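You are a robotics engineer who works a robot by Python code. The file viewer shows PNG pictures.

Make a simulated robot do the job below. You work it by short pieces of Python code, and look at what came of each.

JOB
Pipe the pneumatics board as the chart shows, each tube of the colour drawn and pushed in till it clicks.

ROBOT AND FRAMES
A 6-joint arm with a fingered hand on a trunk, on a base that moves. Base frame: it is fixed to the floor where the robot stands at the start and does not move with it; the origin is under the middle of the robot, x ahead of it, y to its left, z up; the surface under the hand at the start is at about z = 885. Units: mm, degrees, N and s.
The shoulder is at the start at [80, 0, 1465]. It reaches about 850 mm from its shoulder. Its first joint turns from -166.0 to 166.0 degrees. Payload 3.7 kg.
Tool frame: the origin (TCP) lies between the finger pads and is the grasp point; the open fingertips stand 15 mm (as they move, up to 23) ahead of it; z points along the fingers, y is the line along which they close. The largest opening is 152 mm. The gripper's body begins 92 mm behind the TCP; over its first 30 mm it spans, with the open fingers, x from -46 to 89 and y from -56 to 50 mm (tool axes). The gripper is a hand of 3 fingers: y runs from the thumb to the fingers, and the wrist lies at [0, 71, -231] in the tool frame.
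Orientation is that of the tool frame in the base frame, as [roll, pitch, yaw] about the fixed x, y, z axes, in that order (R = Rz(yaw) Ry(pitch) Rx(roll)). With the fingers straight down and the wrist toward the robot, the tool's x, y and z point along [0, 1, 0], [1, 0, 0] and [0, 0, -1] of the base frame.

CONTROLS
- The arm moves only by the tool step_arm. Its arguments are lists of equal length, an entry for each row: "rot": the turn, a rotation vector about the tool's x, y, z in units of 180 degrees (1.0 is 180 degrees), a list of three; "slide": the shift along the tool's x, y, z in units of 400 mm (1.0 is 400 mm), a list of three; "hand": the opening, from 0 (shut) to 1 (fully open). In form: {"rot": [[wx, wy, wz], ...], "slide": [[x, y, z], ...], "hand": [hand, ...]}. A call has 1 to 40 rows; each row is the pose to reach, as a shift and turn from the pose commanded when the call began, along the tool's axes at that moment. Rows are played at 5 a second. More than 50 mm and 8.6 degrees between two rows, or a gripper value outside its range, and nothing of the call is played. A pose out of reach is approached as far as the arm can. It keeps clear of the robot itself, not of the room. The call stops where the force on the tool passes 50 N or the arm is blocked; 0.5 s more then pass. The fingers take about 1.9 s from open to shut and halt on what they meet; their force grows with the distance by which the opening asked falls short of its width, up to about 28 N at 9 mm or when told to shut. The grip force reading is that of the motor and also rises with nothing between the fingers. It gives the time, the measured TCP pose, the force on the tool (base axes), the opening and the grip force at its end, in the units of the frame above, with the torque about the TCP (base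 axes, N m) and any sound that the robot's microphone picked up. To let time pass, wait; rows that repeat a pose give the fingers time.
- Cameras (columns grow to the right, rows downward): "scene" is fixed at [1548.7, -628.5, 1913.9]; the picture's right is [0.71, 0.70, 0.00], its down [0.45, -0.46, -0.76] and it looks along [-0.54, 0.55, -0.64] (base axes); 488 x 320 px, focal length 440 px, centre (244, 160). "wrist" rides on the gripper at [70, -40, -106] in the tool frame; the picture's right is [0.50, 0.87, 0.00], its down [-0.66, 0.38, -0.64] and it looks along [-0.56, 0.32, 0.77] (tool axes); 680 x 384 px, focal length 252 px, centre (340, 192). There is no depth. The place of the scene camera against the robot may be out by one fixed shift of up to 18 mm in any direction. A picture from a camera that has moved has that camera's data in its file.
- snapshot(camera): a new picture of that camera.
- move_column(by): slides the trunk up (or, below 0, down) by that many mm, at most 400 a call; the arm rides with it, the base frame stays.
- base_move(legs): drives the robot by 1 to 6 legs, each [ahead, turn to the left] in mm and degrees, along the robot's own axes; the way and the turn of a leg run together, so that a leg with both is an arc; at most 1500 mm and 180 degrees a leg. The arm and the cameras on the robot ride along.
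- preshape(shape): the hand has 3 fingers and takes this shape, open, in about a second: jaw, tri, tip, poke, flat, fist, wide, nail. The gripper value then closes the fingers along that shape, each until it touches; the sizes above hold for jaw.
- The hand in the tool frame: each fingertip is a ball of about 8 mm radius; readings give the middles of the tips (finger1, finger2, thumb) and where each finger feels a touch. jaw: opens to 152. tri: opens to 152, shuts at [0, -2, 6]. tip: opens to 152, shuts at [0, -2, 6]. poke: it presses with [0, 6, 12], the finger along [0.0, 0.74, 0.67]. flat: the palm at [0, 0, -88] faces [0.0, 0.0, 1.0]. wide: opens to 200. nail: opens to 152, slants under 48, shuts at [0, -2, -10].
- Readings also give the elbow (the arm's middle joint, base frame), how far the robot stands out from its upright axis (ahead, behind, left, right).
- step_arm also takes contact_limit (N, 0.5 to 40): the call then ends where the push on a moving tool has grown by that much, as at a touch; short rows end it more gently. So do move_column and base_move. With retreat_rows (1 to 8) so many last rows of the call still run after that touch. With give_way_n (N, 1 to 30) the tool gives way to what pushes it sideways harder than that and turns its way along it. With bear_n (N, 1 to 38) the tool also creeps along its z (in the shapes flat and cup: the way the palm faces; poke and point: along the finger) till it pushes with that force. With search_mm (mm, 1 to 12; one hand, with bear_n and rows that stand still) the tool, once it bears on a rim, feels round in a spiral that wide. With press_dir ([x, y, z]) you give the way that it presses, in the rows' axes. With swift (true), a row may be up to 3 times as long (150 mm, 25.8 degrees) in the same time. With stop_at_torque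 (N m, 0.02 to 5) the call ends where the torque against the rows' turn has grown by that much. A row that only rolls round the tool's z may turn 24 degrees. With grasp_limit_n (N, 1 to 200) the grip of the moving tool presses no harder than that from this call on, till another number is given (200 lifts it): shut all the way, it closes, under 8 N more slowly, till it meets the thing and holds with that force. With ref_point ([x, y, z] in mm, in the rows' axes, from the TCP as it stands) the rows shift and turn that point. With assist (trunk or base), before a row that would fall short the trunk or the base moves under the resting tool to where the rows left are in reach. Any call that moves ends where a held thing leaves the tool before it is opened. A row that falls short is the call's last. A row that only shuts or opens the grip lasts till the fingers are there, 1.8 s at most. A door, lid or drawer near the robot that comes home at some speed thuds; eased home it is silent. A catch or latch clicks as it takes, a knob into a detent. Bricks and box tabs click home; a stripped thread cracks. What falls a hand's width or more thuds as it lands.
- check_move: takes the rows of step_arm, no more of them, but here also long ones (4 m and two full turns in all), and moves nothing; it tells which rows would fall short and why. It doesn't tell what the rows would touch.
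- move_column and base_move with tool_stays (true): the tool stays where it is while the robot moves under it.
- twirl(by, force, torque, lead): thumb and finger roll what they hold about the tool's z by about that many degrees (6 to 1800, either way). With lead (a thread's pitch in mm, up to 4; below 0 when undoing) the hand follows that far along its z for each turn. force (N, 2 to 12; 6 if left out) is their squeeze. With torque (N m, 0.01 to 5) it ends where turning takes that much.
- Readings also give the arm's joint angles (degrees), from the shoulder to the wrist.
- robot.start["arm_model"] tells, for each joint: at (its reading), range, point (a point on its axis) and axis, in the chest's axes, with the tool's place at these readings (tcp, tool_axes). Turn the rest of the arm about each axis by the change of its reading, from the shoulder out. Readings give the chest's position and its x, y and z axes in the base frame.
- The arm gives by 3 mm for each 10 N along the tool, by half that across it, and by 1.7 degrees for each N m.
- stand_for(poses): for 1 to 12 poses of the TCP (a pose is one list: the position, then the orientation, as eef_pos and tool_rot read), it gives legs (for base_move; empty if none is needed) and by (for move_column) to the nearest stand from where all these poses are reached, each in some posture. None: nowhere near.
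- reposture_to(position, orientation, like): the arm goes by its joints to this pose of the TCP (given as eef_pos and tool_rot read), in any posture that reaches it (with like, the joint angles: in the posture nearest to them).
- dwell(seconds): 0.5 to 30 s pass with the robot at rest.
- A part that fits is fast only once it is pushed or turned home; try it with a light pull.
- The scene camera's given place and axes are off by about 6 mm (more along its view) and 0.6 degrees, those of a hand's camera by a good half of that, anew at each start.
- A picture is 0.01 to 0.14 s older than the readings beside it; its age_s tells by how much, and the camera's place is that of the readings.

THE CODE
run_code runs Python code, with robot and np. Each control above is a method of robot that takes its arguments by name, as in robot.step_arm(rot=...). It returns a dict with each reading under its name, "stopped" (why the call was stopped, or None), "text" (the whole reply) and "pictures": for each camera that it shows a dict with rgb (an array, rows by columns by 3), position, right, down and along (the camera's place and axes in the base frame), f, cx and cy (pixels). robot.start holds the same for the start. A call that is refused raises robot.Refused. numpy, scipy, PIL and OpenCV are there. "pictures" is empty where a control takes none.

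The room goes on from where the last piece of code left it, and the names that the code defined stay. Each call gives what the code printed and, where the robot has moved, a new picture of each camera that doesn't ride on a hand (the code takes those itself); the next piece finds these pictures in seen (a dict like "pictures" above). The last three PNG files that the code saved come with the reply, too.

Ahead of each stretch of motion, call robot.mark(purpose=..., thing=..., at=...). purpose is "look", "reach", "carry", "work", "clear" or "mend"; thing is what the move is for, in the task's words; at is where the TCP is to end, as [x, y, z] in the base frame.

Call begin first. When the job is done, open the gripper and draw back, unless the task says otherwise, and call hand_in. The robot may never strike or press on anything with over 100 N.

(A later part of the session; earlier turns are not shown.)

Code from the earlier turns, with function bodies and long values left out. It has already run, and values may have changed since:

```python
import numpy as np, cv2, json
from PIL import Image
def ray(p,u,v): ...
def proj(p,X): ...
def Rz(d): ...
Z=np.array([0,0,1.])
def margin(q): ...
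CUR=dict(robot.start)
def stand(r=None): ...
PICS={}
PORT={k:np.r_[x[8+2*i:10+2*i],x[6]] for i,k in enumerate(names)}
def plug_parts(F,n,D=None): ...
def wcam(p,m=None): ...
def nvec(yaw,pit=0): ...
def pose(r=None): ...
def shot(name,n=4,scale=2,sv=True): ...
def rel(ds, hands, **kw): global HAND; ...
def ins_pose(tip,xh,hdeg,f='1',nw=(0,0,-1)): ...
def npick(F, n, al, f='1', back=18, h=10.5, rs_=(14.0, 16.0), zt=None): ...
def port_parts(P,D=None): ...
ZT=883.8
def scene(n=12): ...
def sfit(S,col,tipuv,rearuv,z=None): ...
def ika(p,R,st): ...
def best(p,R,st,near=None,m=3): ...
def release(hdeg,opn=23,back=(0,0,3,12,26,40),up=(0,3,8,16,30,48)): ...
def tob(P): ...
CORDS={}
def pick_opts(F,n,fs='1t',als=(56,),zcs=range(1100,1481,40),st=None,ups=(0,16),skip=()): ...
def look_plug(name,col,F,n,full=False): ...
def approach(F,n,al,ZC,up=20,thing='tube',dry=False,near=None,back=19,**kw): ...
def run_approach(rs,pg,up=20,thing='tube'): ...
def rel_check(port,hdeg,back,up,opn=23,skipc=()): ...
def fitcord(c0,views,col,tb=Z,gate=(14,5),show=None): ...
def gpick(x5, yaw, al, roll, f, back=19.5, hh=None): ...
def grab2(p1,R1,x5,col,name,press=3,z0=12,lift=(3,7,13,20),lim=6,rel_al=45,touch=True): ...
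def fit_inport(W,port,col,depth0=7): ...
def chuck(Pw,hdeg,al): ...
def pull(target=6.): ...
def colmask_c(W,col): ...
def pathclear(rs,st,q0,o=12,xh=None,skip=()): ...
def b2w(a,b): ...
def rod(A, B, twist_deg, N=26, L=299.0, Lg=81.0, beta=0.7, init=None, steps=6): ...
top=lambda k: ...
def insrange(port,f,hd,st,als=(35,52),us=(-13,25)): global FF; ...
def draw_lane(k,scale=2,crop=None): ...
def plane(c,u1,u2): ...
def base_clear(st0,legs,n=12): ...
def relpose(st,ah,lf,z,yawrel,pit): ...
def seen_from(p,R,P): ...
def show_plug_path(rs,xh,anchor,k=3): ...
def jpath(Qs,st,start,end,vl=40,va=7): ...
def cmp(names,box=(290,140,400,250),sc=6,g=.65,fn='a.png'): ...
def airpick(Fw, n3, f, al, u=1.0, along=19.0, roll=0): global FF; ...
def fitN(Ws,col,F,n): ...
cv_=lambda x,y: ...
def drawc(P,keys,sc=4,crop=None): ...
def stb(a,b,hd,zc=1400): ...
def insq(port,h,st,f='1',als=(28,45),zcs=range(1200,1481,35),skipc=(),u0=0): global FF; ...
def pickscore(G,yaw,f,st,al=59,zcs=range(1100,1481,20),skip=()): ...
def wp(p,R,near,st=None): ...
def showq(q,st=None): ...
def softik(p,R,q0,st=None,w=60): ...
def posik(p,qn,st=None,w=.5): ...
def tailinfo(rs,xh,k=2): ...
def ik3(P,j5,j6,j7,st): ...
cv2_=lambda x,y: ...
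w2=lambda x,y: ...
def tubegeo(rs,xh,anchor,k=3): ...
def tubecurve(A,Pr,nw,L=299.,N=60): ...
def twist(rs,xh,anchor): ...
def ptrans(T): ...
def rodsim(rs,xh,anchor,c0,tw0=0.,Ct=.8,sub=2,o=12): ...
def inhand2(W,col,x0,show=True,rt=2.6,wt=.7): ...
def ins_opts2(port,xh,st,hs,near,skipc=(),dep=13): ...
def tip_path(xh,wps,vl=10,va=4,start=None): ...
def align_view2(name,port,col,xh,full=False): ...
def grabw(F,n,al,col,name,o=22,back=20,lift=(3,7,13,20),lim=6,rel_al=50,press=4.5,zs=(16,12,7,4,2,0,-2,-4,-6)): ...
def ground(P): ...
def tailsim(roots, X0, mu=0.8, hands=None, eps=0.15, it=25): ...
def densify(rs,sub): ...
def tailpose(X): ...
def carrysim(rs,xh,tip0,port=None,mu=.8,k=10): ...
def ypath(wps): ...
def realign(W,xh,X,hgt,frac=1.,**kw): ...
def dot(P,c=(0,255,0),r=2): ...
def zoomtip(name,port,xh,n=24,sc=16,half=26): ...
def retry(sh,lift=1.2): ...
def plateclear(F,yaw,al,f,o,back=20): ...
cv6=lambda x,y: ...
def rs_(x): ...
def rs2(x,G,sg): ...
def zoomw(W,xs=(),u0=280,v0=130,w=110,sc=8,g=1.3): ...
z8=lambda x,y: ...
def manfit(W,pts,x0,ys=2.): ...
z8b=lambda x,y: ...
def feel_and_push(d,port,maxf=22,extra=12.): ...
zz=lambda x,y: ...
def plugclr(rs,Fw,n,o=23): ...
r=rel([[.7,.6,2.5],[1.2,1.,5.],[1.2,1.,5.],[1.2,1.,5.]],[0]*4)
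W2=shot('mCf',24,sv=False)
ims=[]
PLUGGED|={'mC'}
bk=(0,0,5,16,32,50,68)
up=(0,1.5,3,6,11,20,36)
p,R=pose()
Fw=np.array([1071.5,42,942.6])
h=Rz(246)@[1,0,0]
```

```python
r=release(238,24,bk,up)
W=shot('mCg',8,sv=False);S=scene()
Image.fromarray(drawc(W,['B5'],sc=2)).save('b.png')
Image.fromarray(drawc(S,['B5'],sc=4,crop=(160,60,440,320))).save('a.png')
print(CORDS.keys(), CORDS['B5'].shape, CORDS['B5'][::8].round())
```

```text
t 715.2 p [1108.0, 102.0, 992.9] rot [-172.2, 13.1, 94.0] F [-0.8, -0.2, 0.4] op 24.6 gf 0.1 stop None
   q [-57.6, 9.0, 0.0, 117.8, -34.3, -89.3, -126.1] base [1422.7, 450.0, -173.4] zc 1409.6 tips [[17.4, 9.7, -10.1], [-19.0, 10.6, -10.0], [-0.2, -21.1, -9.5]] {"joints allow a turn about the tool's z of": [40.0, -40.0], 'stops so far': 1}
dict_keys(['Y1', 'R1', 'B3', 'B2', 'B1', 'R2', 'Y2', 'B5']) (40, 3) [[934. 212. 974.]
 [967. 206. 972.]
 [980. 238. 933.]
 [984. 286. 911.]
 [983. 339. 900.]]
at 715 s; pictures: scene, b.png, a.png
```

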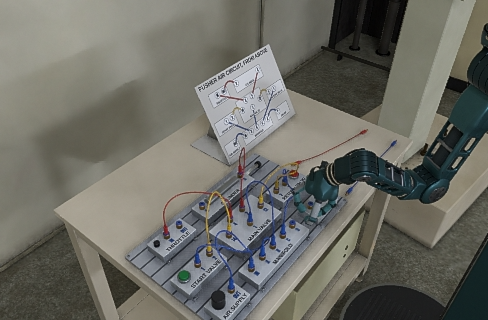

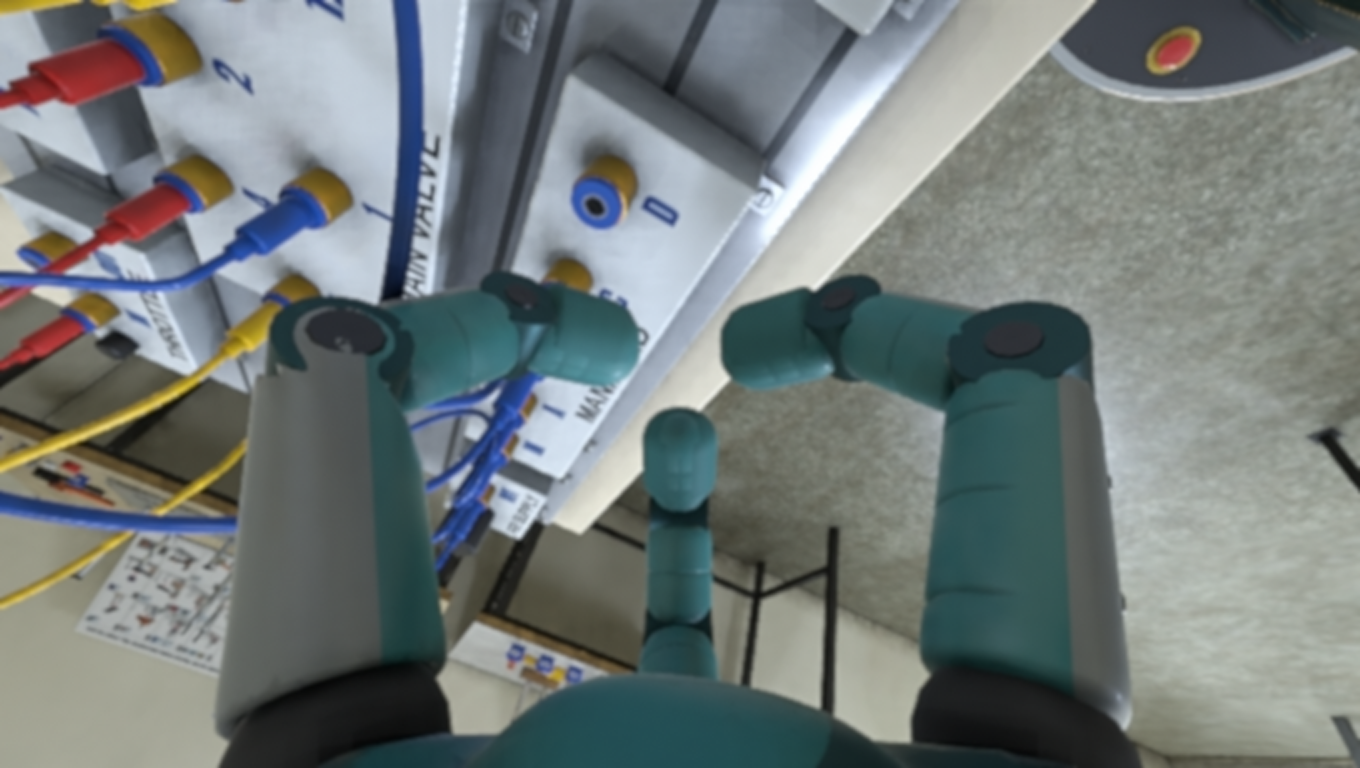

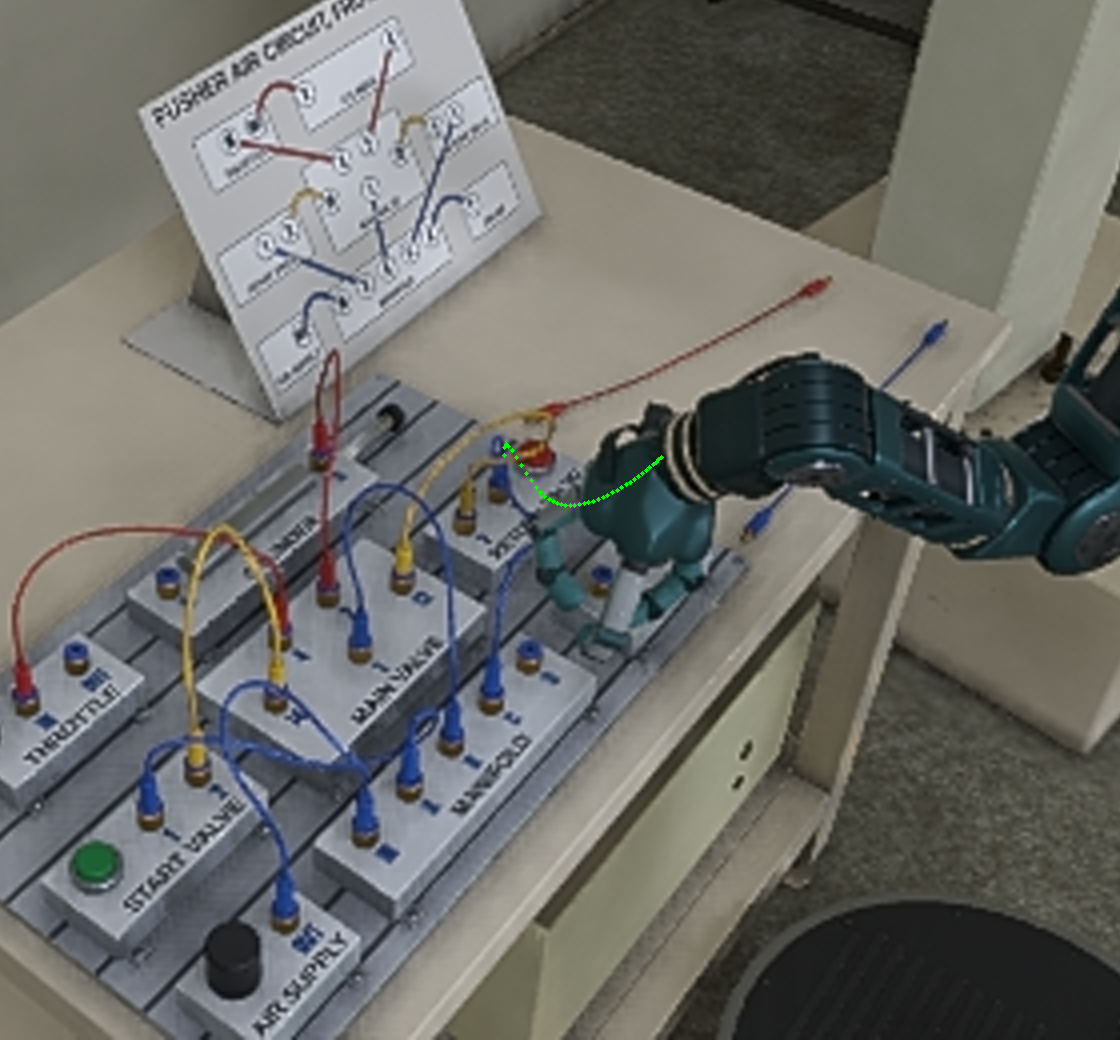

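```python
def plen(c): return np.linalg.norm(np.diff(c,axis=0),axis=1).sum()
print({k:round(plen(v)) for k,v in CORDS.items()})
cs=W['tp'];cam=wcam(W);print(cam['position'])
# triangulate by hand: wrist rays for a few tube points against the scene picture
for (u,v) in [(200,140),(205,90),(206,40),(203,2)]:
    o,d=ray(cam,u,v)
    print((u,v),[((o+d*t).round().astype(int).tolist(),(np.array(proj(S,o+d*t))*4-[640,240]).round().tolist()) for t in (80,100,120,140)])
Image.fromarray(cv2.resize(S['rgb'][150:245,260:330],None,fx=12,fy=12,interpolation=cv2.INTER_CUBIC)).save('a.png')
```

```text
{'Y1': 298, 'R1': 297, 'B3': 301, 'B2': 283, 'B1': 282, 'R2': 299, 'Y2': 296, 'B5': 263}
[1075.52332443  192.59548034 1084.69648271]
(200, 140) [([1055, 131, 1038], [566.0, 522.0]), ([1050, 115, 1026], [545.0, 541.0]), ([1045, 100, 1015], [524.0, 560.0]), ([1040, 85, 1003], [504.0, 579.0])]
(205, 90) [([1050, 140, 1030], [567.0, 520.0]), ([1044, 127, 1016], [547.0, 539.0]), ([1038, 114, 1002], [527.0, 557.0]), ([1032, 101, 989], [507.0, 575.0])]
(206, 40) [([1046, 149, 1024], [570.0, 517.0]), ([1039, 138, 1009], [550.0, 534.0]), ([1031, 128, 994], [531.0, 551.0]), ([1024, 117, 979], [512.0, 567.0])]
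(203, 2) [([1043, 156, 1022], [571.0, 512.0]), ([1034, 147, 1006], [553.0, 528.0]), ([1026, 137, 990], [534.0, 544.0]), ([1018, 128, 975], [516.0, 560.0])]
at 715 s; pictures: a.png
```

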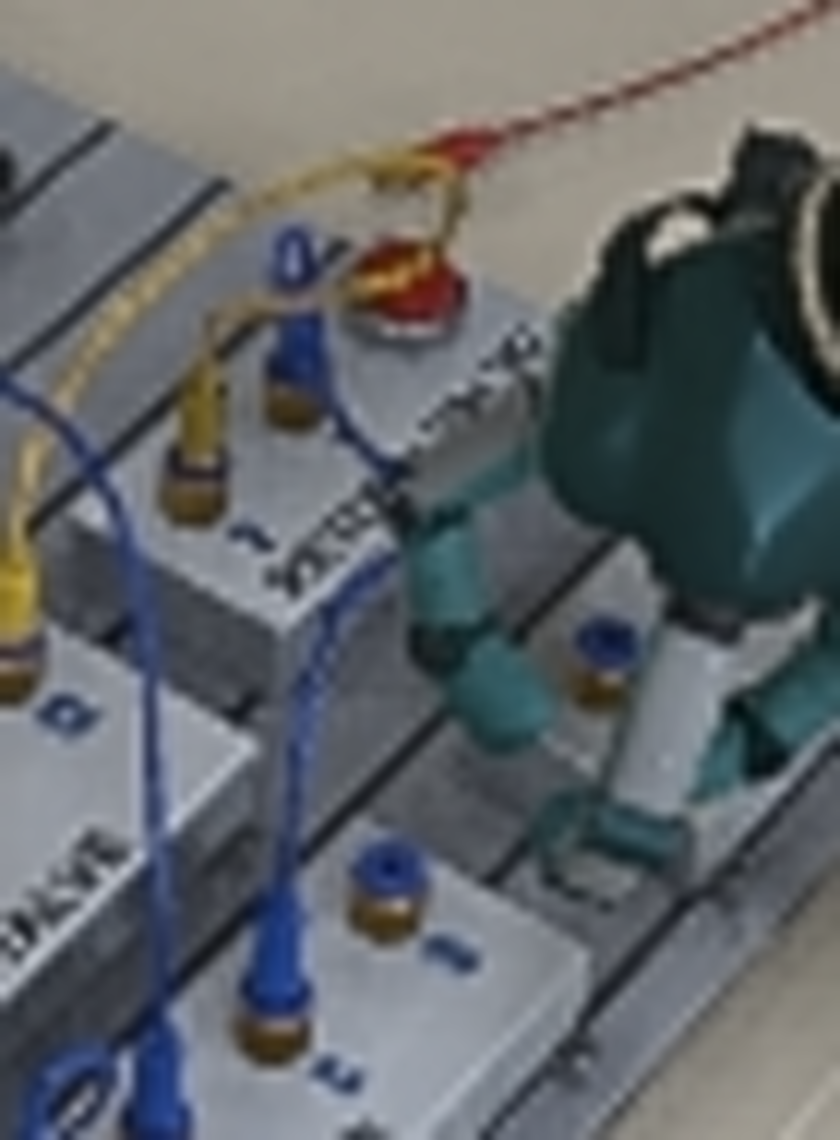

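```python
from scipy.interpolate import CubicSpline
def spl(pts,n=40):
    pts=np.array(pts,float);t=np.r_[0,np.cumsum(np.linalg.norm(np.diff(pts,axis=0),axis=1))];c=CubicSpline(t,pts)(np.linspace(0,t[-1],400))
    s=np.r_[0,np.cumsum(np.linalg.norm(np.diff(c,axis=0),axis=1))];u=np.linspace(0,s[-1],n);return np.c_[[np.interp(u,s,c[:,i]) for i in range(3)]].T
c0=spl([(934,212,974),(937,210,990),(952,203,991),(975,190,978),(1010,165,985),(1036,138,1005),(1048,105,1022),(1062,62,1012),(1069,46,990),(1071,42.7,974)])
print(plen(c0))
try:
    c1=fitcord(c0,[W,S],'blue');print(type(c1),plen(c1),c1[::3].round())
except Exception as e: print('ERR',e);c1=c0
Image.fromarray(drawc(W,[c1],sc=2)).save('b.png')
Image.fromarray(drawc(S,[c1],sc=12,crop=(260,150,330,245))).save('a.png')
```

```text
283.1572910095779
<class 'numpy.ndarray'> 298.3948089343492 [[ 934.  212.  974.]
 [ 940.  209. 1005.]
 [ 953.  202. 1005.]
 [ 969.  190.  993.]
 [ 985.  176.  979.]
 [1000.  160.  972.]
 [1012.  143.  972.]
 [1023.  125.  980.]
 [1033.  106.  993.]
 [1042.   88. 1007.]
 [1051.   71. 1016.]
 [1060.   57. 1015.]
 [1068.   47. 1002.]
 [1071.   43.  974.]]
at 715 s; pictures: b.png, a.png
```

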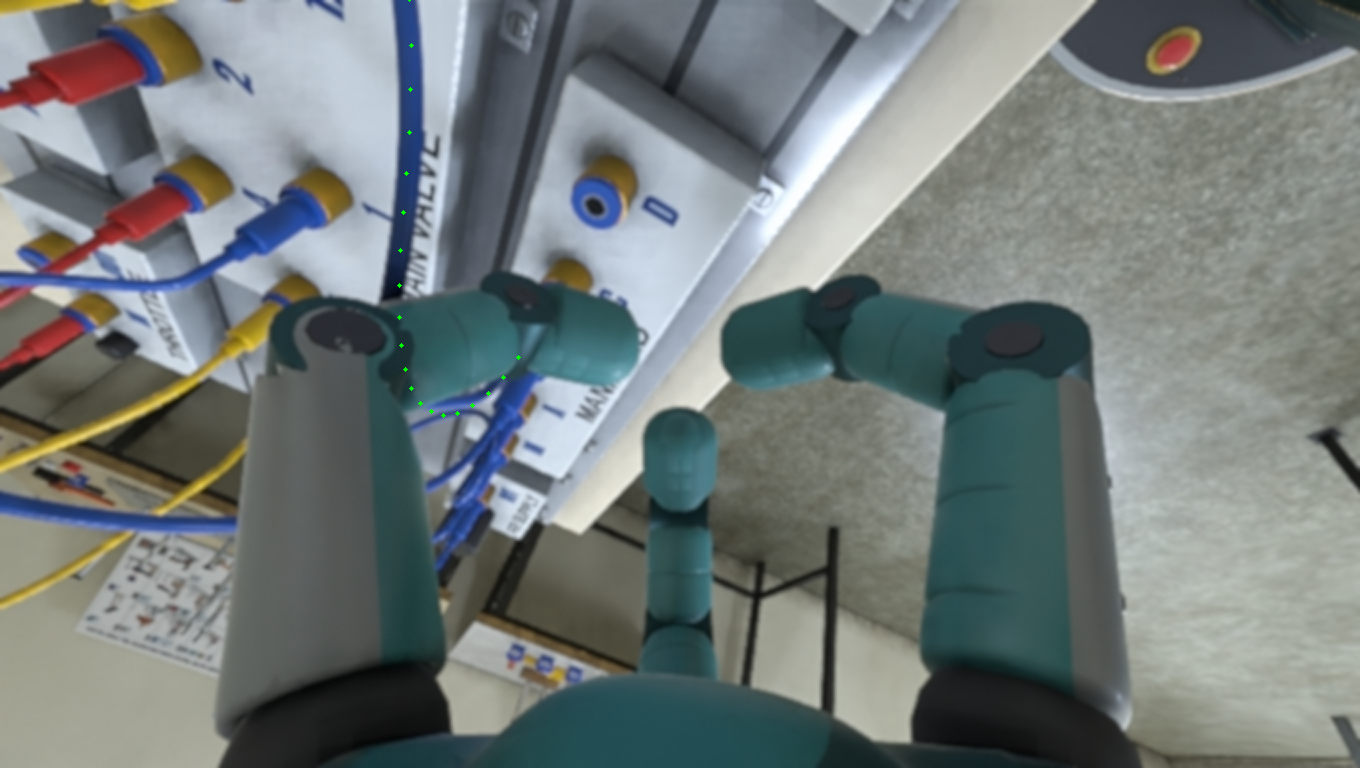

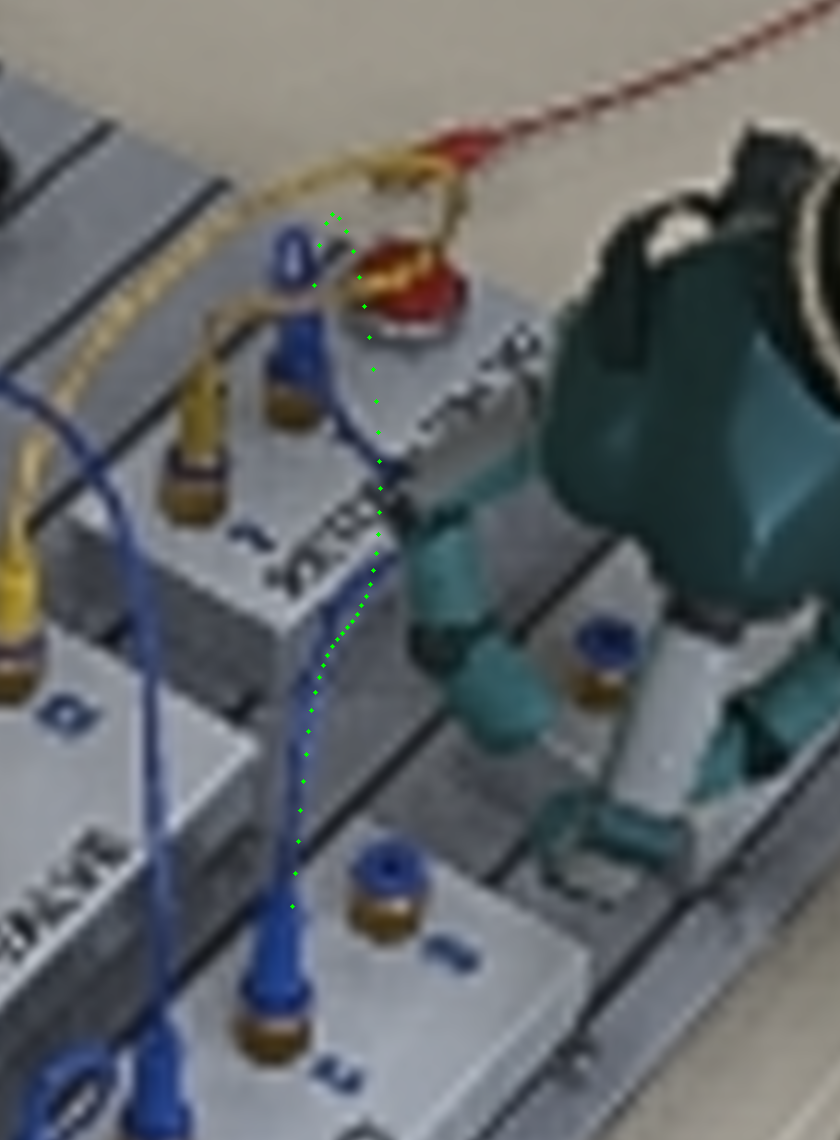

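```python
CORDS['B5']=spl([(934,212,974),(935,211,992),(948,203,992),(972,188,972),(1006,168,980),(1030,140,995),(1043,110,1012),(1060,64,1014),(1069,46,992),(1071,42.7,974)])
st=stand()
for h in range(0,360,20):
    print(h,insq('gP',h,st,'1',zcs=range(1270,1481,35)),insq('gP',h,st,'t',zcs=range(1270,1481,35)))
Image.fromarray(cv2.resize(S['rgb'][110:220,290:420],None,fx=9,fy=9,interpolation=cv2.INTER_CUBIC)).save('a.png')
```

```text
0 None (21, 1480, [[19, 7], [-33, -25]])
20 None (13, 1480, [[19, 6], [-43, -38]])
40 None None
60 None (9, 1480, [[16, 3], [-6, -12]])
80 None (22, 1480, [[18, 6], [-8, -26]])
100 None (17, 1480, [[16, 6], [7, -15]])
120 None (10, 1480, [[18, 4], [-2, -7]])
140 None None
160 None None
180 (4, 1480, [[15, 3], [10, 20]]) None
200 (39, 1480, [[15, 3], [26, 33]]) None
220 (79, 1480, [[15, 3], [39, 43]]) None
240 (89, 1445, [[6, 3], [27, 31]]) None
260 (18, 1305, [[-4, -14], [16, 20]]) None
280 (6, 1480, [[-4, -15], [6, 11]]) None
300 (44, 1480, [[-2, -8], [1, 3]]) None
320 (38, 1480, [[12, 3], [-1, -9]]) (9, 1480, [[12, 3], [-1, -1]])
340 (12, 1445, [[18, 5], [-14, -6]]) (16, 1480, [[18, 5], [-14, 0]])
at 715 s; pictures: a.png
```

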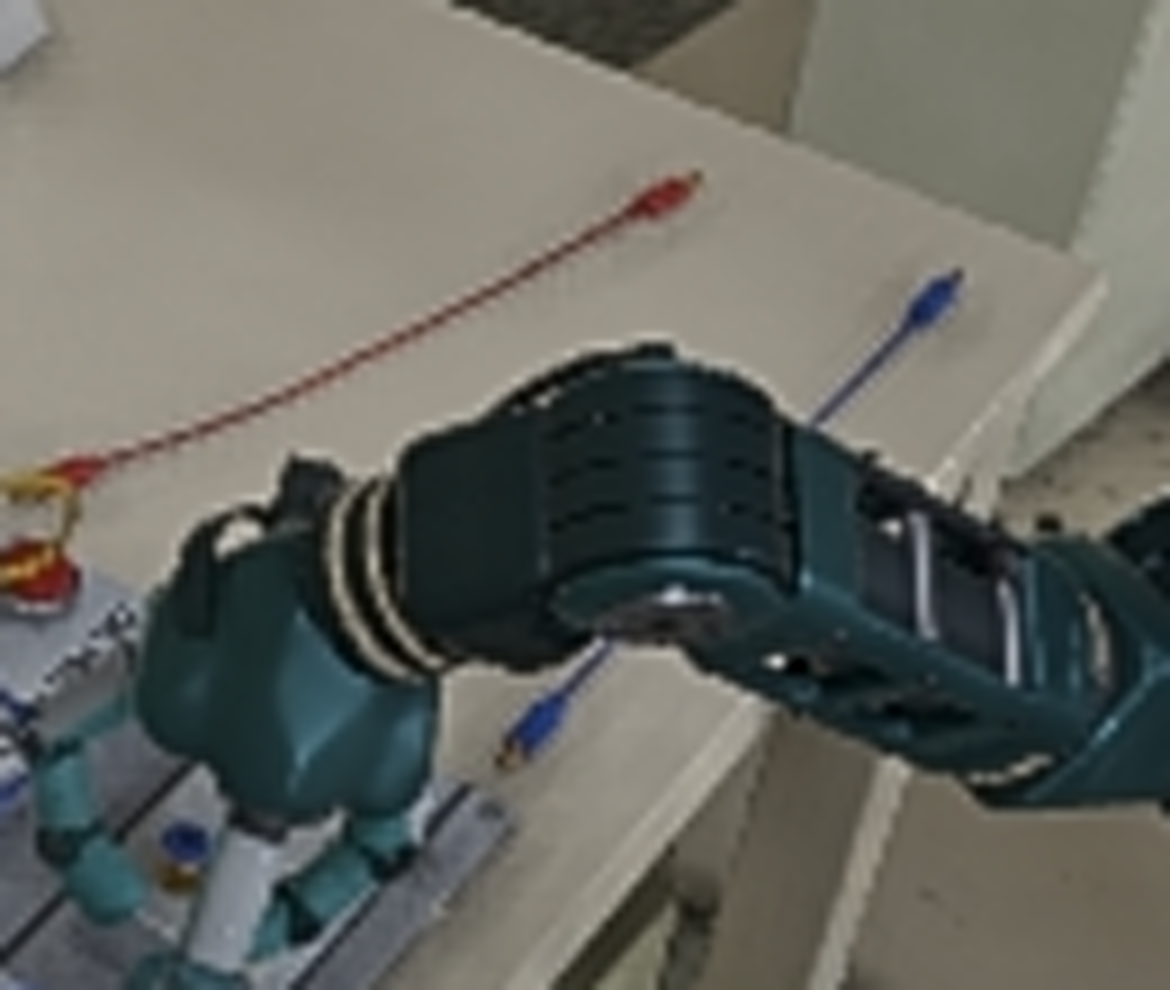

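```python
def suv(x,y,sc=9,u0=290,v0=110): return (u0+(x+.5)/sc-.5,v0+(y+.5)/sc-.5)
xn=sfit(S,'blue',suv(500,768),suv(566,697));xf=sfit(S,'blue',suv(962,270),suv(908,328));print(xn,xf,tob(np.r_[xn[:2],0]),tob(np.r_[xf[:2],0]))
xr=sfit(S,'red',suv(702,176),suv(630,212));print(xr)
for f in '1t2':
    for zcs in (range(1100,1481,20),):
        try: print(f,pickscore(xn[:2],xn[2],f,st))
        except Exception as e: print(f,e)
pick_opts(np.r_[xn[:2],ZT+5.5],nvec(xn[2]),fs='1t',als=(59,),zcs=range(1240,1481,40))
```

```text
[1086.06964368  362.29840547  -82.34388861] [1056.13140096  718.77870999   95.2567534 ] [147.2920026  339.18717621] [152.97602869 696.87726237]
[938.1912253  700.30212597  81.49174272]
1 None
t (8, 1480, [24, 76, -109, 69], [0, 58, 143, 151])
2 (49, 1340, [8, 133, -89, -147], [0, 36, 159, 166])
at 715 s; pictures: none, as the robot has not moved
```

```python
Fn=np.r_[xn[:2],ZT+5.5];nn=nvec(xn[2])
for al in (59,50):
  p_,R_=npick(Fn,nn,al,'1',rs_=(14,14),back=19.7)
  print(p_.round(),R_.round(2).tolist())
  for zc in (1100,1200,1300,1400,1480):
    print(al,zc,[(q.round().astype(int).tolist(),round(margin(q))) for q in ika(p_,R_,st[:3]+(zc,))])
```

```text
[1085.  371.  889.] [[0.59, -0.8, 0.07], [-0.67, -0.54, -0.51], [0.45, 0.26, -0.86]]
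59 1100 [([8, 39, 0, 129, -4, 157, -53], -102), ([8, 39, 0, 129, 176, -157, 127], -42)]
59 1200 [([8, 23, 0, 126, -25, 176, -74], -121), ([8, 23, 0, 126, 155, -176, 106], -61)]
59 1300 [([8, 12, 0, 116, -175, 162, 136], -107), ([8, 12, 0, 116, 5, -162, -44], -47)]
59 1400 [([8, 6, 0, 101, -177, 141, 133], -86), ([8, 6, 0, 101, 3, -141, -47], -26)]
59 1480 [([8, 6, 0, 83, -178, 124, 132], -69), ([8, 6, 0, 83, 2, -124, -48], -9)]
[1085.  370.  891.] [[0.58, -0.81, 0.09], [-0.59, -0.49, -0.64], [0.56, 0.32, -0.77]]
50 1100 [([14, 37, 0, 127, -15, 158, -73], -103), ([14, 37, 0, 127, 165, -158, 107], -43)]
50 1200 [([14, 22, 0, 123, -69, 174, -127], -119), ([14, 22, 0, 123, 111, -174, 53], -59)]
50 1300 [([14, 11, 0, 113, -163, 161, 137], -106), ([14, 11, 0, 113, 17, -161, -43], -46)]
50 1400 [([14, 7, 0, 96, -171, 140, 128], -85), ([14, 7, 0, 96, 9, -140, -52], -25)]
50 1480 [([14, 8, 0, 78, -173, 122, 125], -67), ([14, 8, 0, 78, 7, -122, -55], -7)]
at 715 s; pictures: none, as the robot has not moved
```

```python
hd=np.radians(st[2]);Gn=(Fn-nn*19.5)[:2]
for d in (0,40,80,120,160):
    s_=(st[0]-d*np.cos(hd),st[1]-d*np.sin(hd),st[2],st[3])
    print(d,'near',pickscore(Gn,xn[2],'1',s_),' yaw-8',pickscore(Gn,xn[2]-8,'1',s_))
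    print('   gP',[(h,insq('gP',h,s_,'1',zcs=range(1270,1481,35))[:2]) for h in (190,205,220)])
    print('   tail',pickscore((1072,430),95,'1',s_),'R3',pickscore((935,681),80,'1',s_))
    print('   mD',[(h,insq('mD',h,s_,'1',zcs=range(1200,1481,35))) for h in (190,210,230)])
```

```text
0 near None  yaw-8 None
   gP [(190, (20, 1480)), (205, (48, 1480)), (220, (79, 1480))]
   tail (36, 1340, [-16, 131, -90, 153], [0, 58, 157, 171]) R3 (71, 1360, [30, 93, -76, 128], [0, 58, 127, 324])
   mD [(190, (14, 1480, [[3, 3], [-8, -2]])), (210, (47, 1480, [[4, 3], [-4, 3]])), (230, (74, 1445, [[13, 3], [0, -5]]))]
40 near None  yaw-8 None
   gP [(190, (31, 1480)), (205, (59, 1480)), (220, (77, 1445))]
   tail (40, 1340, [-13, 125, -90, 151], [0, 58, 157, 171]) R3 (65, 1340, [27, 87, -77, 130], [0, 58, 128, 335])
   mD [(190, (24, 1480, [[3, 3], [-8, -2]])), (210, (55, 1480, [[4, 3], [-4, 3]])), (230, (73, 1445, [[13, 3], [0, -5]]))]
80 near None  yaw-8 None
   gP [(190, (40, 1480)), (205, (65, 1480)), (220, (79, 1445))]
   tail (42, 1340, [-11, 117, -89, 150], [0, 58, 158, 171]) R3 (60, 1300, [25, 82, -80, 132], [0, 58, 117, 344])
   mD [(190, (29, 1480, [[3, 3], [-8, -2]])), (210, (58, 1445, [[4, 3], [-4, 3]])), (230, (75, 1410, [[13, 3], [0, -5]]))]
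120 near None  yaw-8 None
   gP [(190, (49, 1480)), (205, (67, 1445)), (220, (80, 1410))]
   tail (45, 1320, [-10, 112, -91, 148], [0, 58, 156, 171]) R3 (55, 1240, [23, 77, -84, 134], [0, 58, 100, 345])
   mD [(190, (33, 1445, [[3, 3], [-8, -2]])), (210, (59, 1410, [[4, 3], [-4, 3]])), (230, (74, 1375, [[13, 3], [0, -5]]))]
160 near (2, 1460, [6, 24, -102, -46], [0, 58, 208, 181])  yaw-8 None
   gP [(190, (51, 1445)), (205, (66, 1410)), (220, (75, 1375))]
   tail (46, 1320, [-9, 103, -88, 148], [0, 58, 159, 171]) R3 (46, 1160, [21, 68, -89, 135], [0, 58, 83, 346])
   mD [(190, (34, 1410, [[3, 3], [-8, -2]])), (210, (58, 1375, [[4, 3], [-4, 3]])), (230, (71, 1340, [[13, 3], [0, -5]]))]
at 715 s; pictures: none, as the robot has not moved
```

```python
for a in (491,540,600):
  for b in (450,520,590,660):
    s_=tuple(stb(a,b,186.6)[:3])+(1400,)
    ps=pickscore(Gn,xn[2],'1',s_)
    g=insq('gP',212,s_,'1',zcs=range(1130,1481,35));m=insq('mD',228,s_,'1',zcs=range(1130,1481,35))
    print(a,b,np.round(s_[:2]),'near',ps and ps[:3],'gP',g and g[:2],'tail',(pickscore((1072,430),95,'1',s_) or [None])[:3],'mD',m and m[:2],'R3',(pickscore((935,681),80,'1',s_) or [None])[:3])
```

```text
491 450 [1416.  507.] near None gP (55, 1480) tail (21, 1320, [-21, 131, -98, 160]) mD (67, 1445) R3 (73, 1380, [29, 95, -74, 134])
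491 520 [1409.  576.] near None gP (49, 1480) tail (6, 1300, [-34, 127, -106, 168]) mD (59, 1410) R3 (56, 1340, [18, 106, -85, 143])
491 590 [1402.  646.] near None gP (41, 1445) tail (14, 1480, [-44, 84, -74, -164]) mD (50, 1340) R3 (39, 1320, [6, 111, -91, 152])
491 660 [1395.  716.] near None gP (33, 1410) tail (30, 1480, [-50, 70, -75, -156]) mD (38, 1200) R3 (23, 1300, [-5, 112, -98, 159])
540 450 [1465.  512.] near None gP (65, 1480) tail (28, 1320, [-17, 123, -96, 157]) mD (69, 1410) R3 (68, 1340, [26, 90, -78, 136])
540 520 [1458.  581.] near None gP (53, 1445) tail (13, 1280, [-28, 122, -106, 163]) mD (60, 1375) R3 (54, 1320, [17, 98, -85, 144])
540 590 [1451.  651.] near None gP (46, 1410) tail [None] mD (49, 1305) R3 (39, 1300, [6, 102, -91, 152])
540 660 [1444.  721.] near (15, 1480, [-23, 52, -105, -11]) gP (37, 1340) tail (24, 1480, [-45, 61, -69, -159]) mD (31, 1165) R3 (25, 1260, [-4, 105, -100, 157])
600 450 [1525.  518.] near None gP (66, 1445) tail (33, 1300, [-13, 115, -97, 154]) mD (66, 1375) R3 (60, 1280, [24, 82, -82, 138])
600 520 [1518.  587.] near None gP (59, 1410) tail (21, 1280, [-23, 111, -101, 161]) mD (59, 1305) R3 (52, 1280, [15, 86, -86, 145])
600 590 [1511.  657.] near (15, 1480, [-12, 37, -103, -24]) gP (47, 1375) tail (12, 1240, [-32, 105, -107, 165]) mD (47, 1200) R3 (39, 1260, [6, 90, -91, 152])
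600 660 [1504.  727.] near (14, 1440, [-20, 40, -106, -14]) gP (38, 1270) tail (21, 1480, [-39, 43, -59, -160]) mD (12, 1165) R3 (27, 1220, [-2, 92, -99, 156])
at 715 s; pictures: none, as the robot has not moved
```

```python
F=np.r_[xf[:2],ZT+5.5];n=nvec(xf[2]);FF='1'
pick_opts(F,n,fs='1',als=(59,),zcs=range(1280,1481,40))
for al in (30,42):
  for zc in (1420,1480):
    print(al,zc);ins_opts2('gP',np.array([0,-2.5,20.5,al,0]),st[:3]+(zc,),(296,304,312,320,328),np.array([-30,20,0,90,60,-90,150.]))
rs,pg=approach(F,n,59,stand()[3],up=22,dry=True,back=19.7,near=np.array([50,20,0,100,0,-70,100.]))
```

```text
1 59 1280 [47, 7, 0, 128, 19, -104, 104] fing -0.0 body 58.0 arm 112.0 cord 364.0
1 59 1320 [47, 3, 0, 122, 19, -95, 101] fing -0.0 body 58.0 arm 139.0 cord 363.0
1 59 1360 [47, 0, 0, 116, 19, -87, 98] fing -0.0 body 58.0 arm 158.0 cord 366.0
1 59 1400 [47, -1, 0, 109, 19, -79, 96] fing -0.0 body 58.0 arm 171.0 cord 365.0
1 59 1440 [47, -2, 0, 101, 20, -70, 93] fing -0.0 body 58.0 arm 181.0 cord 366.0
1 59 1480 [47, -2, 0, 92, 21, -62, 89] fing -0.0 body 58.0 arm 191.0 cord 371.0
30 1420
296 [-10, 3, 0, 106, 50, -75, 153] [-81. 160.] hard -3.0 11 {'Y2': (17, -1), 'B5': (5, 22)}
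304 [-10, 6, 0, 102, 54, -81, 147] [-87. 155.] hard 1.0 12 {'Y2': (13, -3), 'B5': (2, 21)}
312 [-10, 10, 0, 97, 57, -87, 142] [-92. 149.] hard 6.0 11 {'Y2': (10, -4), 'B5': (0, 20)}
320 [-10, 14, 0, 91, 59, -92, 137] [-97. 145.] hard 12.0 11 {'Y2': (7, -6), 'B5': (0, 20)}
328 [-11, 18, 0, 86, 61, -97, 131] [-102.  140.] hard 15.0 11 {'Y2': (0, -2), 'B5': (1, 20)}
30 1480
296 [-10, 2, 0, 94, 54, -67, 142] [-73. 150.] hard -3.0 11 {'Y2': (17, -1), 'B5': (5, 22)}
304 [-10, 6, 0, 89, 56, -74, 136] [-79. 144.] hard 1.0 12 {'Y2': (13, -3), 'B5': (2, 21)}
312 [-10, 10, 0, 84, 58, -80, 131] [-85. 139.] hard 6.0 11 {'Y2': (10, -4), 'B5': (0, 20)}
320 [-10, 14, 0, 79, 59, -85, 125] [-90. 134.] hard 12.0 11 {'Y2': (7, -6), 'B5': (0, 20)}
328 [-11, 18, 0, 73, 60, -91, 120] [-96. 129.] hard 15.0 11 {'Y2': (0, -2), 'B5': (1, 20)}
42 1420
296 [-4, 3, 0, 98, 65, -74, 147] [-79. 156.] hard -9.0 12 {'Y2': (23, 1), 'B5': (8, 23)}
304 [-4, 8, 0, 92, 67, -81, 143] [-85. 151.] hard -3.0 13 {'Y2': (19, -1), 'B5': (5, 22)}
312 [-5, 12, 0, 86, 69, -87, 138] [-91. 147.] hard 4.0 12 {'Y2': (15, -2), 'B5': (-5, 21)}
320 [-6, 17, 0, 80, 69, -93, 134] [-96. 143.] hard 6.0 11 {'Y2': (10, -7), 'B5': (-6, 20)}
328 [-7, 21, 0, 72, 70, -98, 129] [-101.  139.] hard 7.0 11 {'Y2': (7, -8), 'B5': (0, 21)}
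42 1480
296 [-4, 4, 0, 84, 69, -69, 134] [-73. 144.] hard -9.0 12 {'Y2': (23, 1), 'B5': (8, 23)}
304 [-4, 8, 0, 78, 69, -76, 130] [-80. 140.] hard -3.0 13 {'Y2': (19, -1), 'B5': (5, 22)}
312 [-5, 13, 0, 72, 70, -82, 126] [-86. 135.] hard 4.0 12 {'Y2': (15, -2), 'B5': (-5, 21)}
320 [-6, 18, 0, 64, 69, -88, 121] [-92. 131.] hard 6.0 11 {'Y2': (10, -7), 'B5': (-6, 20)}
328 [-7, 24, 0, 55, 68, -93, 115] [-97. 126.] hard 7.0 11 {'Y2': (7, -8), 'B5': (0, 21)}
cost 30.0 q1 [ 47.  -1.   0. 112.  19. -81.  97.] rows 47
 p [[1107, 97, 994], [1101, 148, 979], [1049, 208, 988], [983, 303, 1001], [943, 434, 1007], [950, 570, 1001], [995, 675, 979], [1042, 724, 946], [1057, 710, 911]]
 hard [56, 49, 34, 30, 51, 77, 74, 65, 56, 48, 33, 21] cord [8, 32, 40, 38, 91, 131, 200, 236, 297, 353, 364, 364] tether 0
rows 47 err 0.0 margin 16.0 J4min 112.0 |J6|min 81.0 dq 6 elbow z 1067 chart 276 qend [ 47.  -1.   0. 112.  19. -81.  97.]
at 715 s; pictures: none, as the robot has not moved
```

```python
run_approach(rs,pg,22,'blue tube')
W,F,n=look_plug('B4a','blue',F,n,full=True)
S=scene();Image.fromarray(drawc(S,['B5'],sc=12,crop=(260,150,340,245))).save('b.png')
```

```text
rows 47 err 0.0 margin 16.0 J4min 112.0 |J6|min 81.0 dq 6 elbow z 1067 chart 276 qend [ 47.  -1.   0. 112.  19. -81.  97.]
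t 723.6 p [1032.5, 716.6, 955.7] rot [132.1, -27.6, 174.3] F [0.6, -0.4, 0.2] op 21.1 gf 0.1 stop None
   q [37.4, -3.1, 0.0, 117.0, 4.2, -85.5, 67.2] base [1422.7, 450.0, -173.4] zc 1409.6 tips [[17.4, 10.7, -9.6], [-15.9, 8.3, -9.8], [-0.2, -19.1, -9.0]] {"joints allow a turn about the tool's z of": [70.0, -70.0], 'stops so far': 1}
t 725.4 p [1056.2, 708.5, 912.6] rot [162.9, -26.3, 129.3] F [0.0, -0.3, 0.6] op 21.1 gf 0.1 stop None
   q [45.6, -0.8, 0.0, 112.1, 17.7, -81.7, 97.9] base [1422.7, 450.0, -173.4] zc 1409.6 tips [[17.4, 10.7, -9.6], [-15.9, 8.3, -9.8], [-0.2, -19.1, -9.0]] {"joints allow a turn about the tool's z of": [60.0, -50.0], 'stops so far': 1}
 plug [1055.8  716.7   93.6]
tips (along,left,up) [[5.3, 0.6, 41.8], [-20.1, -14.8, 26.6], [-20.7, 16.7, 25.6]]
at 725 s; pictures: scene, a.png, b.png
```

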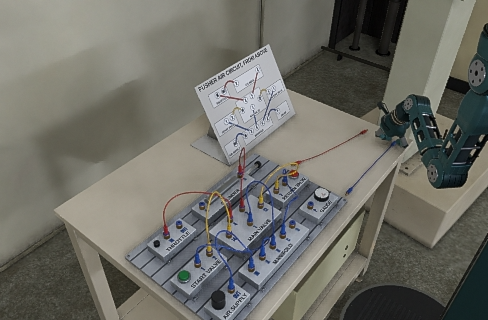

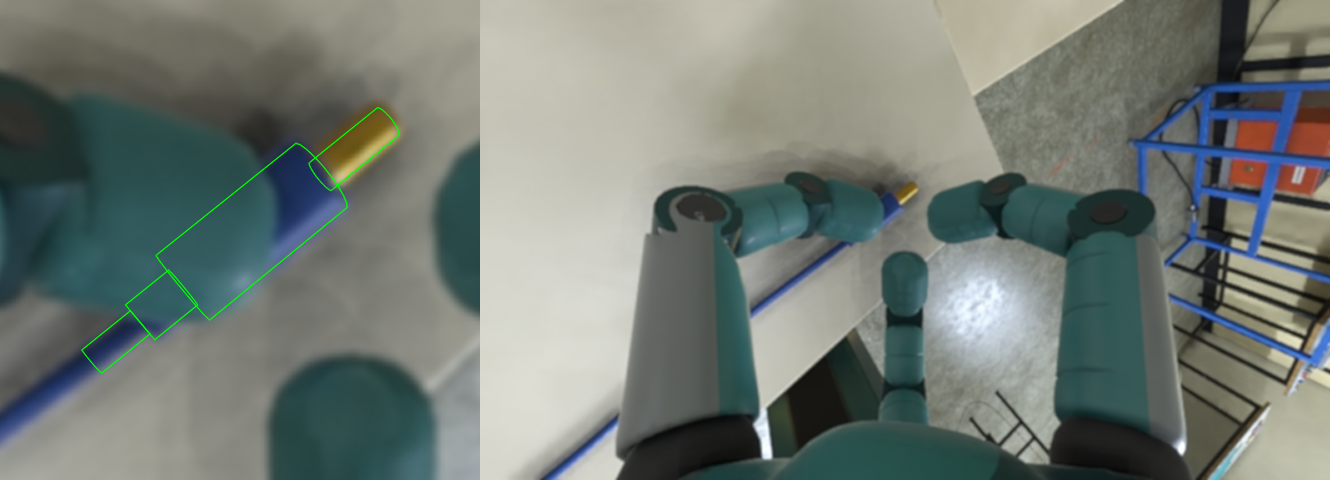

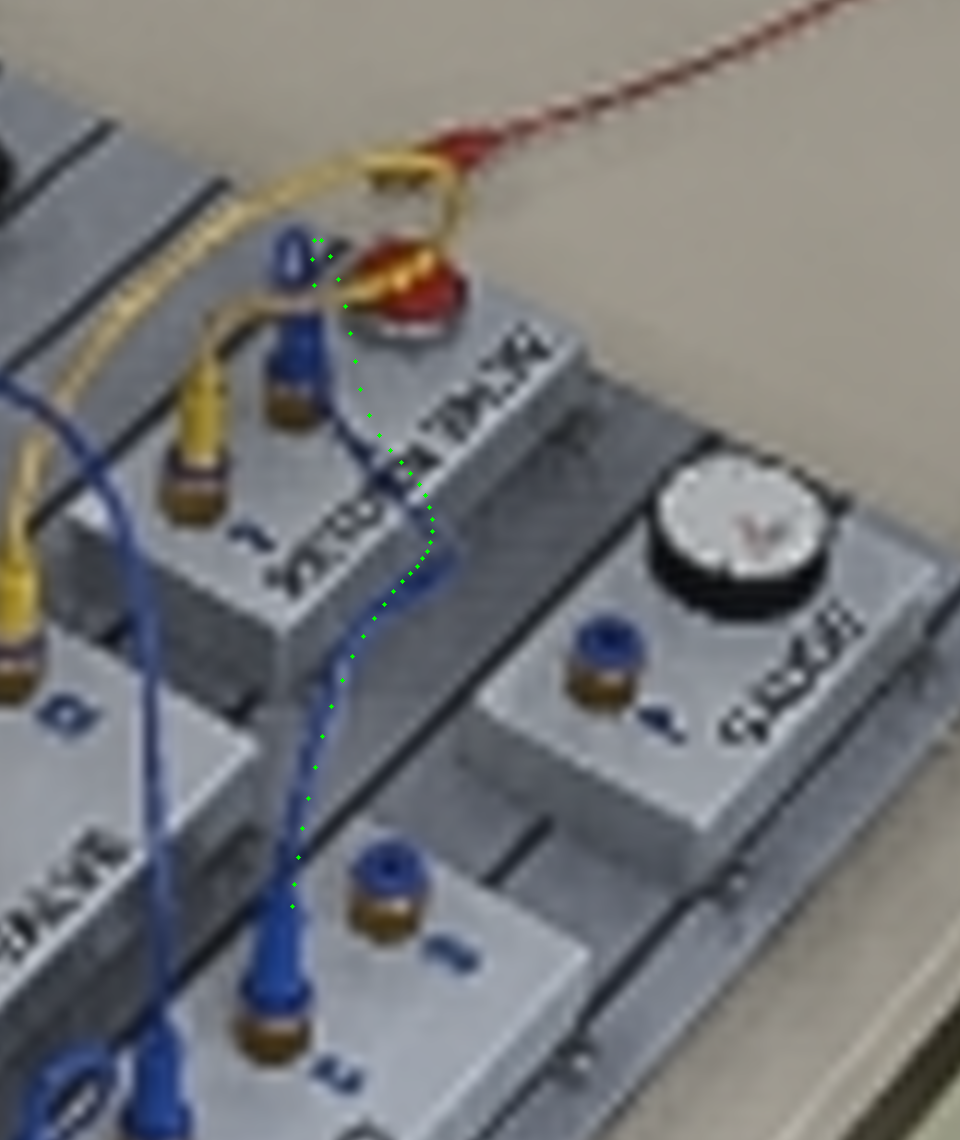

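```python
CORDS['B5']=spl([(934,212,974),(934,210,992),(946,202,990),(972,186,968),(1010,168,972),(1036,142,994),(1046,110,1014),(1060,64,1016),(1069,46,992),(1071,42.7,974)])
left=np.cross(Z,n)
robot.mark(purpose='reach',thing='blue tube end',at=(F-n*10).tolist())
xh=grabw(F+left*1.5,n,59,'blue','B4g',back=19.7)
print(CUR.get('touch'))
```

```text
rows 9 err 0.0 margin 36.0 J4min 106.0 |J6|min 75.0 dq 1 elbow z 1068 chart 327 qend [ 46.  -2.   0. 106.  18. -75.  97.]
tips (along,left,up) [[4.5, -2.4, 20.3], [-22.4, -19.0, 5.2], [-21.6, 15.4, 4.5]]
touch [None, [-34.2, -37.8, -4.4], None]
  stopped in row 9:  [-0.1, -0.7, 0.5] [1.8562054  0.5372106  1.52120539]
t 728.9 p [1055.9, 707.0, 890.2] rot [163.1, -26.4, 127.6] F [0.5, -0.3, 8.2] op 13.7 gf 6.1 stop None
   q [44.9, -1.4, 0.0, 107.6, 17.1, -76.1, 98.7] base [1422.7, 450.0, -173.4] zc 1408.8 tips [[9.7, 6.0, -12.1], [-12.8, 7.7, -11.1], [0.1, -14.4, -9.8]] {'mean force': [1.31, -0.58, 8.75], 'touch': [[5.4, 3.7, -5.1], [-35.8, 16.0, -7.3], [-5.3, -8.8, -4.8]], "joints allow a turn about the tool's z of": [50.0, -60.0], 'stops so far': 1}
tips (along,left,up) [[-5.7, -2.8, 16.4], [-21.2, -15.6, 6.1], [-20.4, 10.0, 4.9]]
touch [[-6.3, -3.0, 7.9], [-32.8, -34.3, -5.2], [-19.5, 2.5, -0.3]]
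t 730.2 p [1056.5, 706.5, 906.4] rot [163.3, -26.5, 127.5] F [0.7, 0.4, -0.7] op 12.8 gf 4.2 stop None
   q [45.0, -1.1, 0.0, 110.9, 17.1, -79.5, 99.7] base [1422.7, 450.0, -173.4] zc 1409.0 tips [[10.7, 5.7, -10.7], [-12.8, 7.7, -11.1], [0.1, -14.2, -11.4]] {'touch': [[5.6, 3.3, -3.4], [-10.4, -1.3, -3.7], [-4.9, -9.2, -5.3]], "joints allow a turn about the tool's z of": [50.0, -50.0], 'stops so far': 1}
in hand [-0.2 -3.2 20.  53.6 -0. ] tip [14.7  8.2 11.5]
 tips(along,lat,up) [[-5.0, -0.2, 15.1], [-20.8, 13.2, 4.0], [-20.8, -12.2, 4.3]] touch [[-5.2, 0.2, 5.9], [-18.4, 4.3, -3.4], [-18.7, -5.3, -1.7]]
[[5.6, 3.3, -3.4], [-10.4, -1.3, -3.7], [-4.9, -9.2, -5.3]]
at 730 s; pictures: scene, a.png
```

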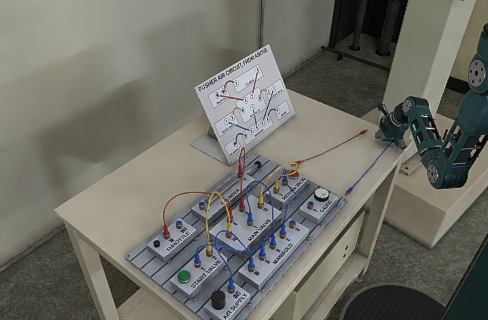

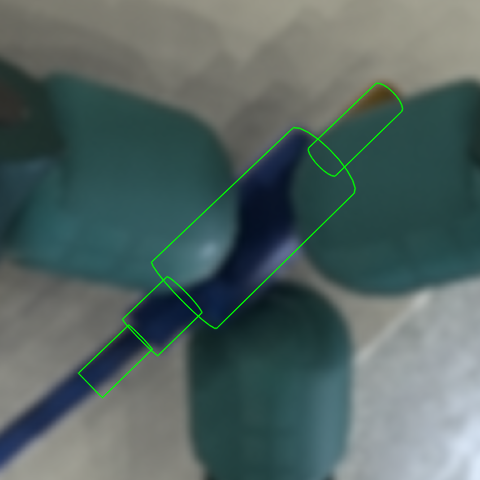

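```python
sZ=stand()[:3]+(1478,);dzc=1478-stand()[3]
p0,R0=pose();p0=p0+[0,0,10+dzc];q0=best(p0,R0,sZ);print(q0.round(),p0.round())
xa=np.array([0,-2.8,20.3,42,0.])
for al in (34,48):
    print(al);ins_opts2('gP',np.array([0,-2.8,20.3,al,0]),sZ,(186,194,202,210,218),np.array([-40,20,0,90,-60,-90,-60.]))
```

```text
[ 46.  -1.   0. 112.  18. -82.  99.] [1056.  709.  985.]
34
186 [-61, 3, 0, 90, -63, -101, -55] [-105.  -65.] hard 11.0 11 {'B5': (18, 23)}
194 [-60, -1, 0, 95, -63, -93, -60] [-98. -69.] hard 11.0 11 {'B5': (24, 26)}
202 [-59, -4, 0, 99, -62, -85, -65] [-90. -73.] hard 11.0 11 {}
210 [-56, -8, 0, 102, -61, -76, -70] [-80. -79.] hard 11.0 11 {}
218 [-52, -11, 0, 105, -57, -65, -76] [-71. -85.] hard 11.0 11 {}
48
186 [-67, 2, 0, 83, -73, -101, -39] [-104.  -49.] hard 3.0 11 {'B5': (25, 25)}
194 [-66, -3, 0, 88, -74, -92, -42] [-95. -52.] hard 3.0 11 {'B5': (29, 29)}
202 [-64, -7, 0, 93, -75, -83, -45] [-86. -54.] hard 3.0 11 {}
210 [-61, -11, 0, 96, -75, -72, -48] [-75. -57.] hard 3.0 11 {}
218 [-55, -15, 0, 99, -75, -59, -51] [-62. -61.] hard 3.0 11 {}
at 730 s; pictures: none, as the robot has not moved
```

```python
HH=194
p1,R1=ins_pose(PORT['gP']+[0,0,24],xa,HH);q1=best(p1,R1,sZ,np.array([-60,0,0,90,-60,-90,-60.]));showq(q1,sZ)
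tip0=np.r_[Fn[:2]+nn[:2]*12,889.]
def lift_rows():
    p,R=pose();return [(p+[0,0,z],R) for z in np.arange(10,10+dzc+1,10)]
for wps in ([((1030,680,1090),12,-100,85),((1000,620,1180),0,-108,45),((1015,540,1190),-15,-108,0),((1050,440,1140),-35,-106,-35),((1066,320,1070),-55,-102,-55)],):
    rs=ypath(wps);o=carrysim(lift_rows()+rs,xa,tip0,'gP',mu=.3,k=16)
    print(np.round(o[-7][::3]).astype(int).tolist())
```

```text
[-64, -3, 0, 100, -70, -95, -58] [1058.  191.  987.] [-0.65 -0.16 -0.74]
  ik3 off 12
  ik3 off 53
  ik3 off 48
[37, 1, 0, 131, 12, -100, 85] [1030.  680. 1090.] [-0.22  0.67 -0.71]
[24, -2, 0, 144, 0, -108, 45] [ 992.  624. 1173.] [-0.63  0.68 -0.38]
[14, -8, 0, 144, -15, -108, 0] [ 976.  552. 1156.] [-0.87  0.36 -0.35]
[-10, -16, 0, 144, -35, -106, -35] [1018.  440. 1103.] [-0.83 -0.03 -0.56]
[-45, -19, 0, 137, -55, -102, -55] [1066.  320. 1070.] [-0.67 -0.25 -0.7 ]
 hard [112, 141, 165, 185, 201, 215, 227, 237, 243, 246, 248, 246, 244, 241, 238, 235, 231, 227, 223, 219, 214, 210, 206, 201, 197, 195, 190, 180, 169, 157, 147, 136, 125, 115, 101, 82, 62, 45, 30, 24]
 cord [368, 366, 364, 363, 361, 361, 360, 360, 356, 343, 330, 317, 305, 296, 287, 280, 274, 269, 265, 262, 259, 259, 254, 240, 228, 218, 209, 200, 192, 184, 175, 166, 149, 133, 113, 88, 66, 57, 37, 27]
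 J4 100.0 144.0 J6 -108.0 -85.0 J7 -58.0 98.0 err 0.0 rows 40
rows 40 err 0.0 margin 3.0 J4min 100.0 |J6|min 85.0 dq 9 elbow z 1135 chart 349 qend [-64.  -3.   0. 100. -70. -95. -58.]
   [1057, 687, 921] [1085, 382, 889] b 359 yaw 275 pitch 4
   [1054, 684, 1001] [1082, 411, 889] b 389 yaw 276 pitch 5
   [1042, 663, 1078] [1081, 435, 892] b 412 yaw 274 pitch -11
   [1025, 637, 1144] [1080, 473, 902] b 450 yaw 275 pitch -31
   [999, 590, 1167] [1079, 493, 907] b 470 yaw 278 pitch -42
   [1004, 530, 1143] [1082, 496, 902] b 473 yaw 270 pitch -32
   [1028, 456, 1117] [1084, 494, 902] b 470 yaw 267 pitch -32
   [1046, 382, 1104] [1073, 484, 908] b 462 yaw 299 pitch -46
   [1066, 305, 1079] [1065, 454, 901] b 433 yaw 32 pitch -29
   [1060, 222, 1029] [1083, 451, 896] b 428 yaw 72 pitch -18
   [1057, 190, 1010] [1072, 426, 893] b 404 yaw 73 pitch -13
   [1057, 190, 974] [1075, 443, 889] b 421 yaw 82 pitch 0
[[1056, 194, 1023], [1047, 230, 1038], [1041, 267, 1018], [1041, 295, 986], [1044, 323, 954], [1051, 354, 925], [1061, 390, 904], [1073, 429, 893]]
at 730 s; pictures: none, as the robot has not moved
```

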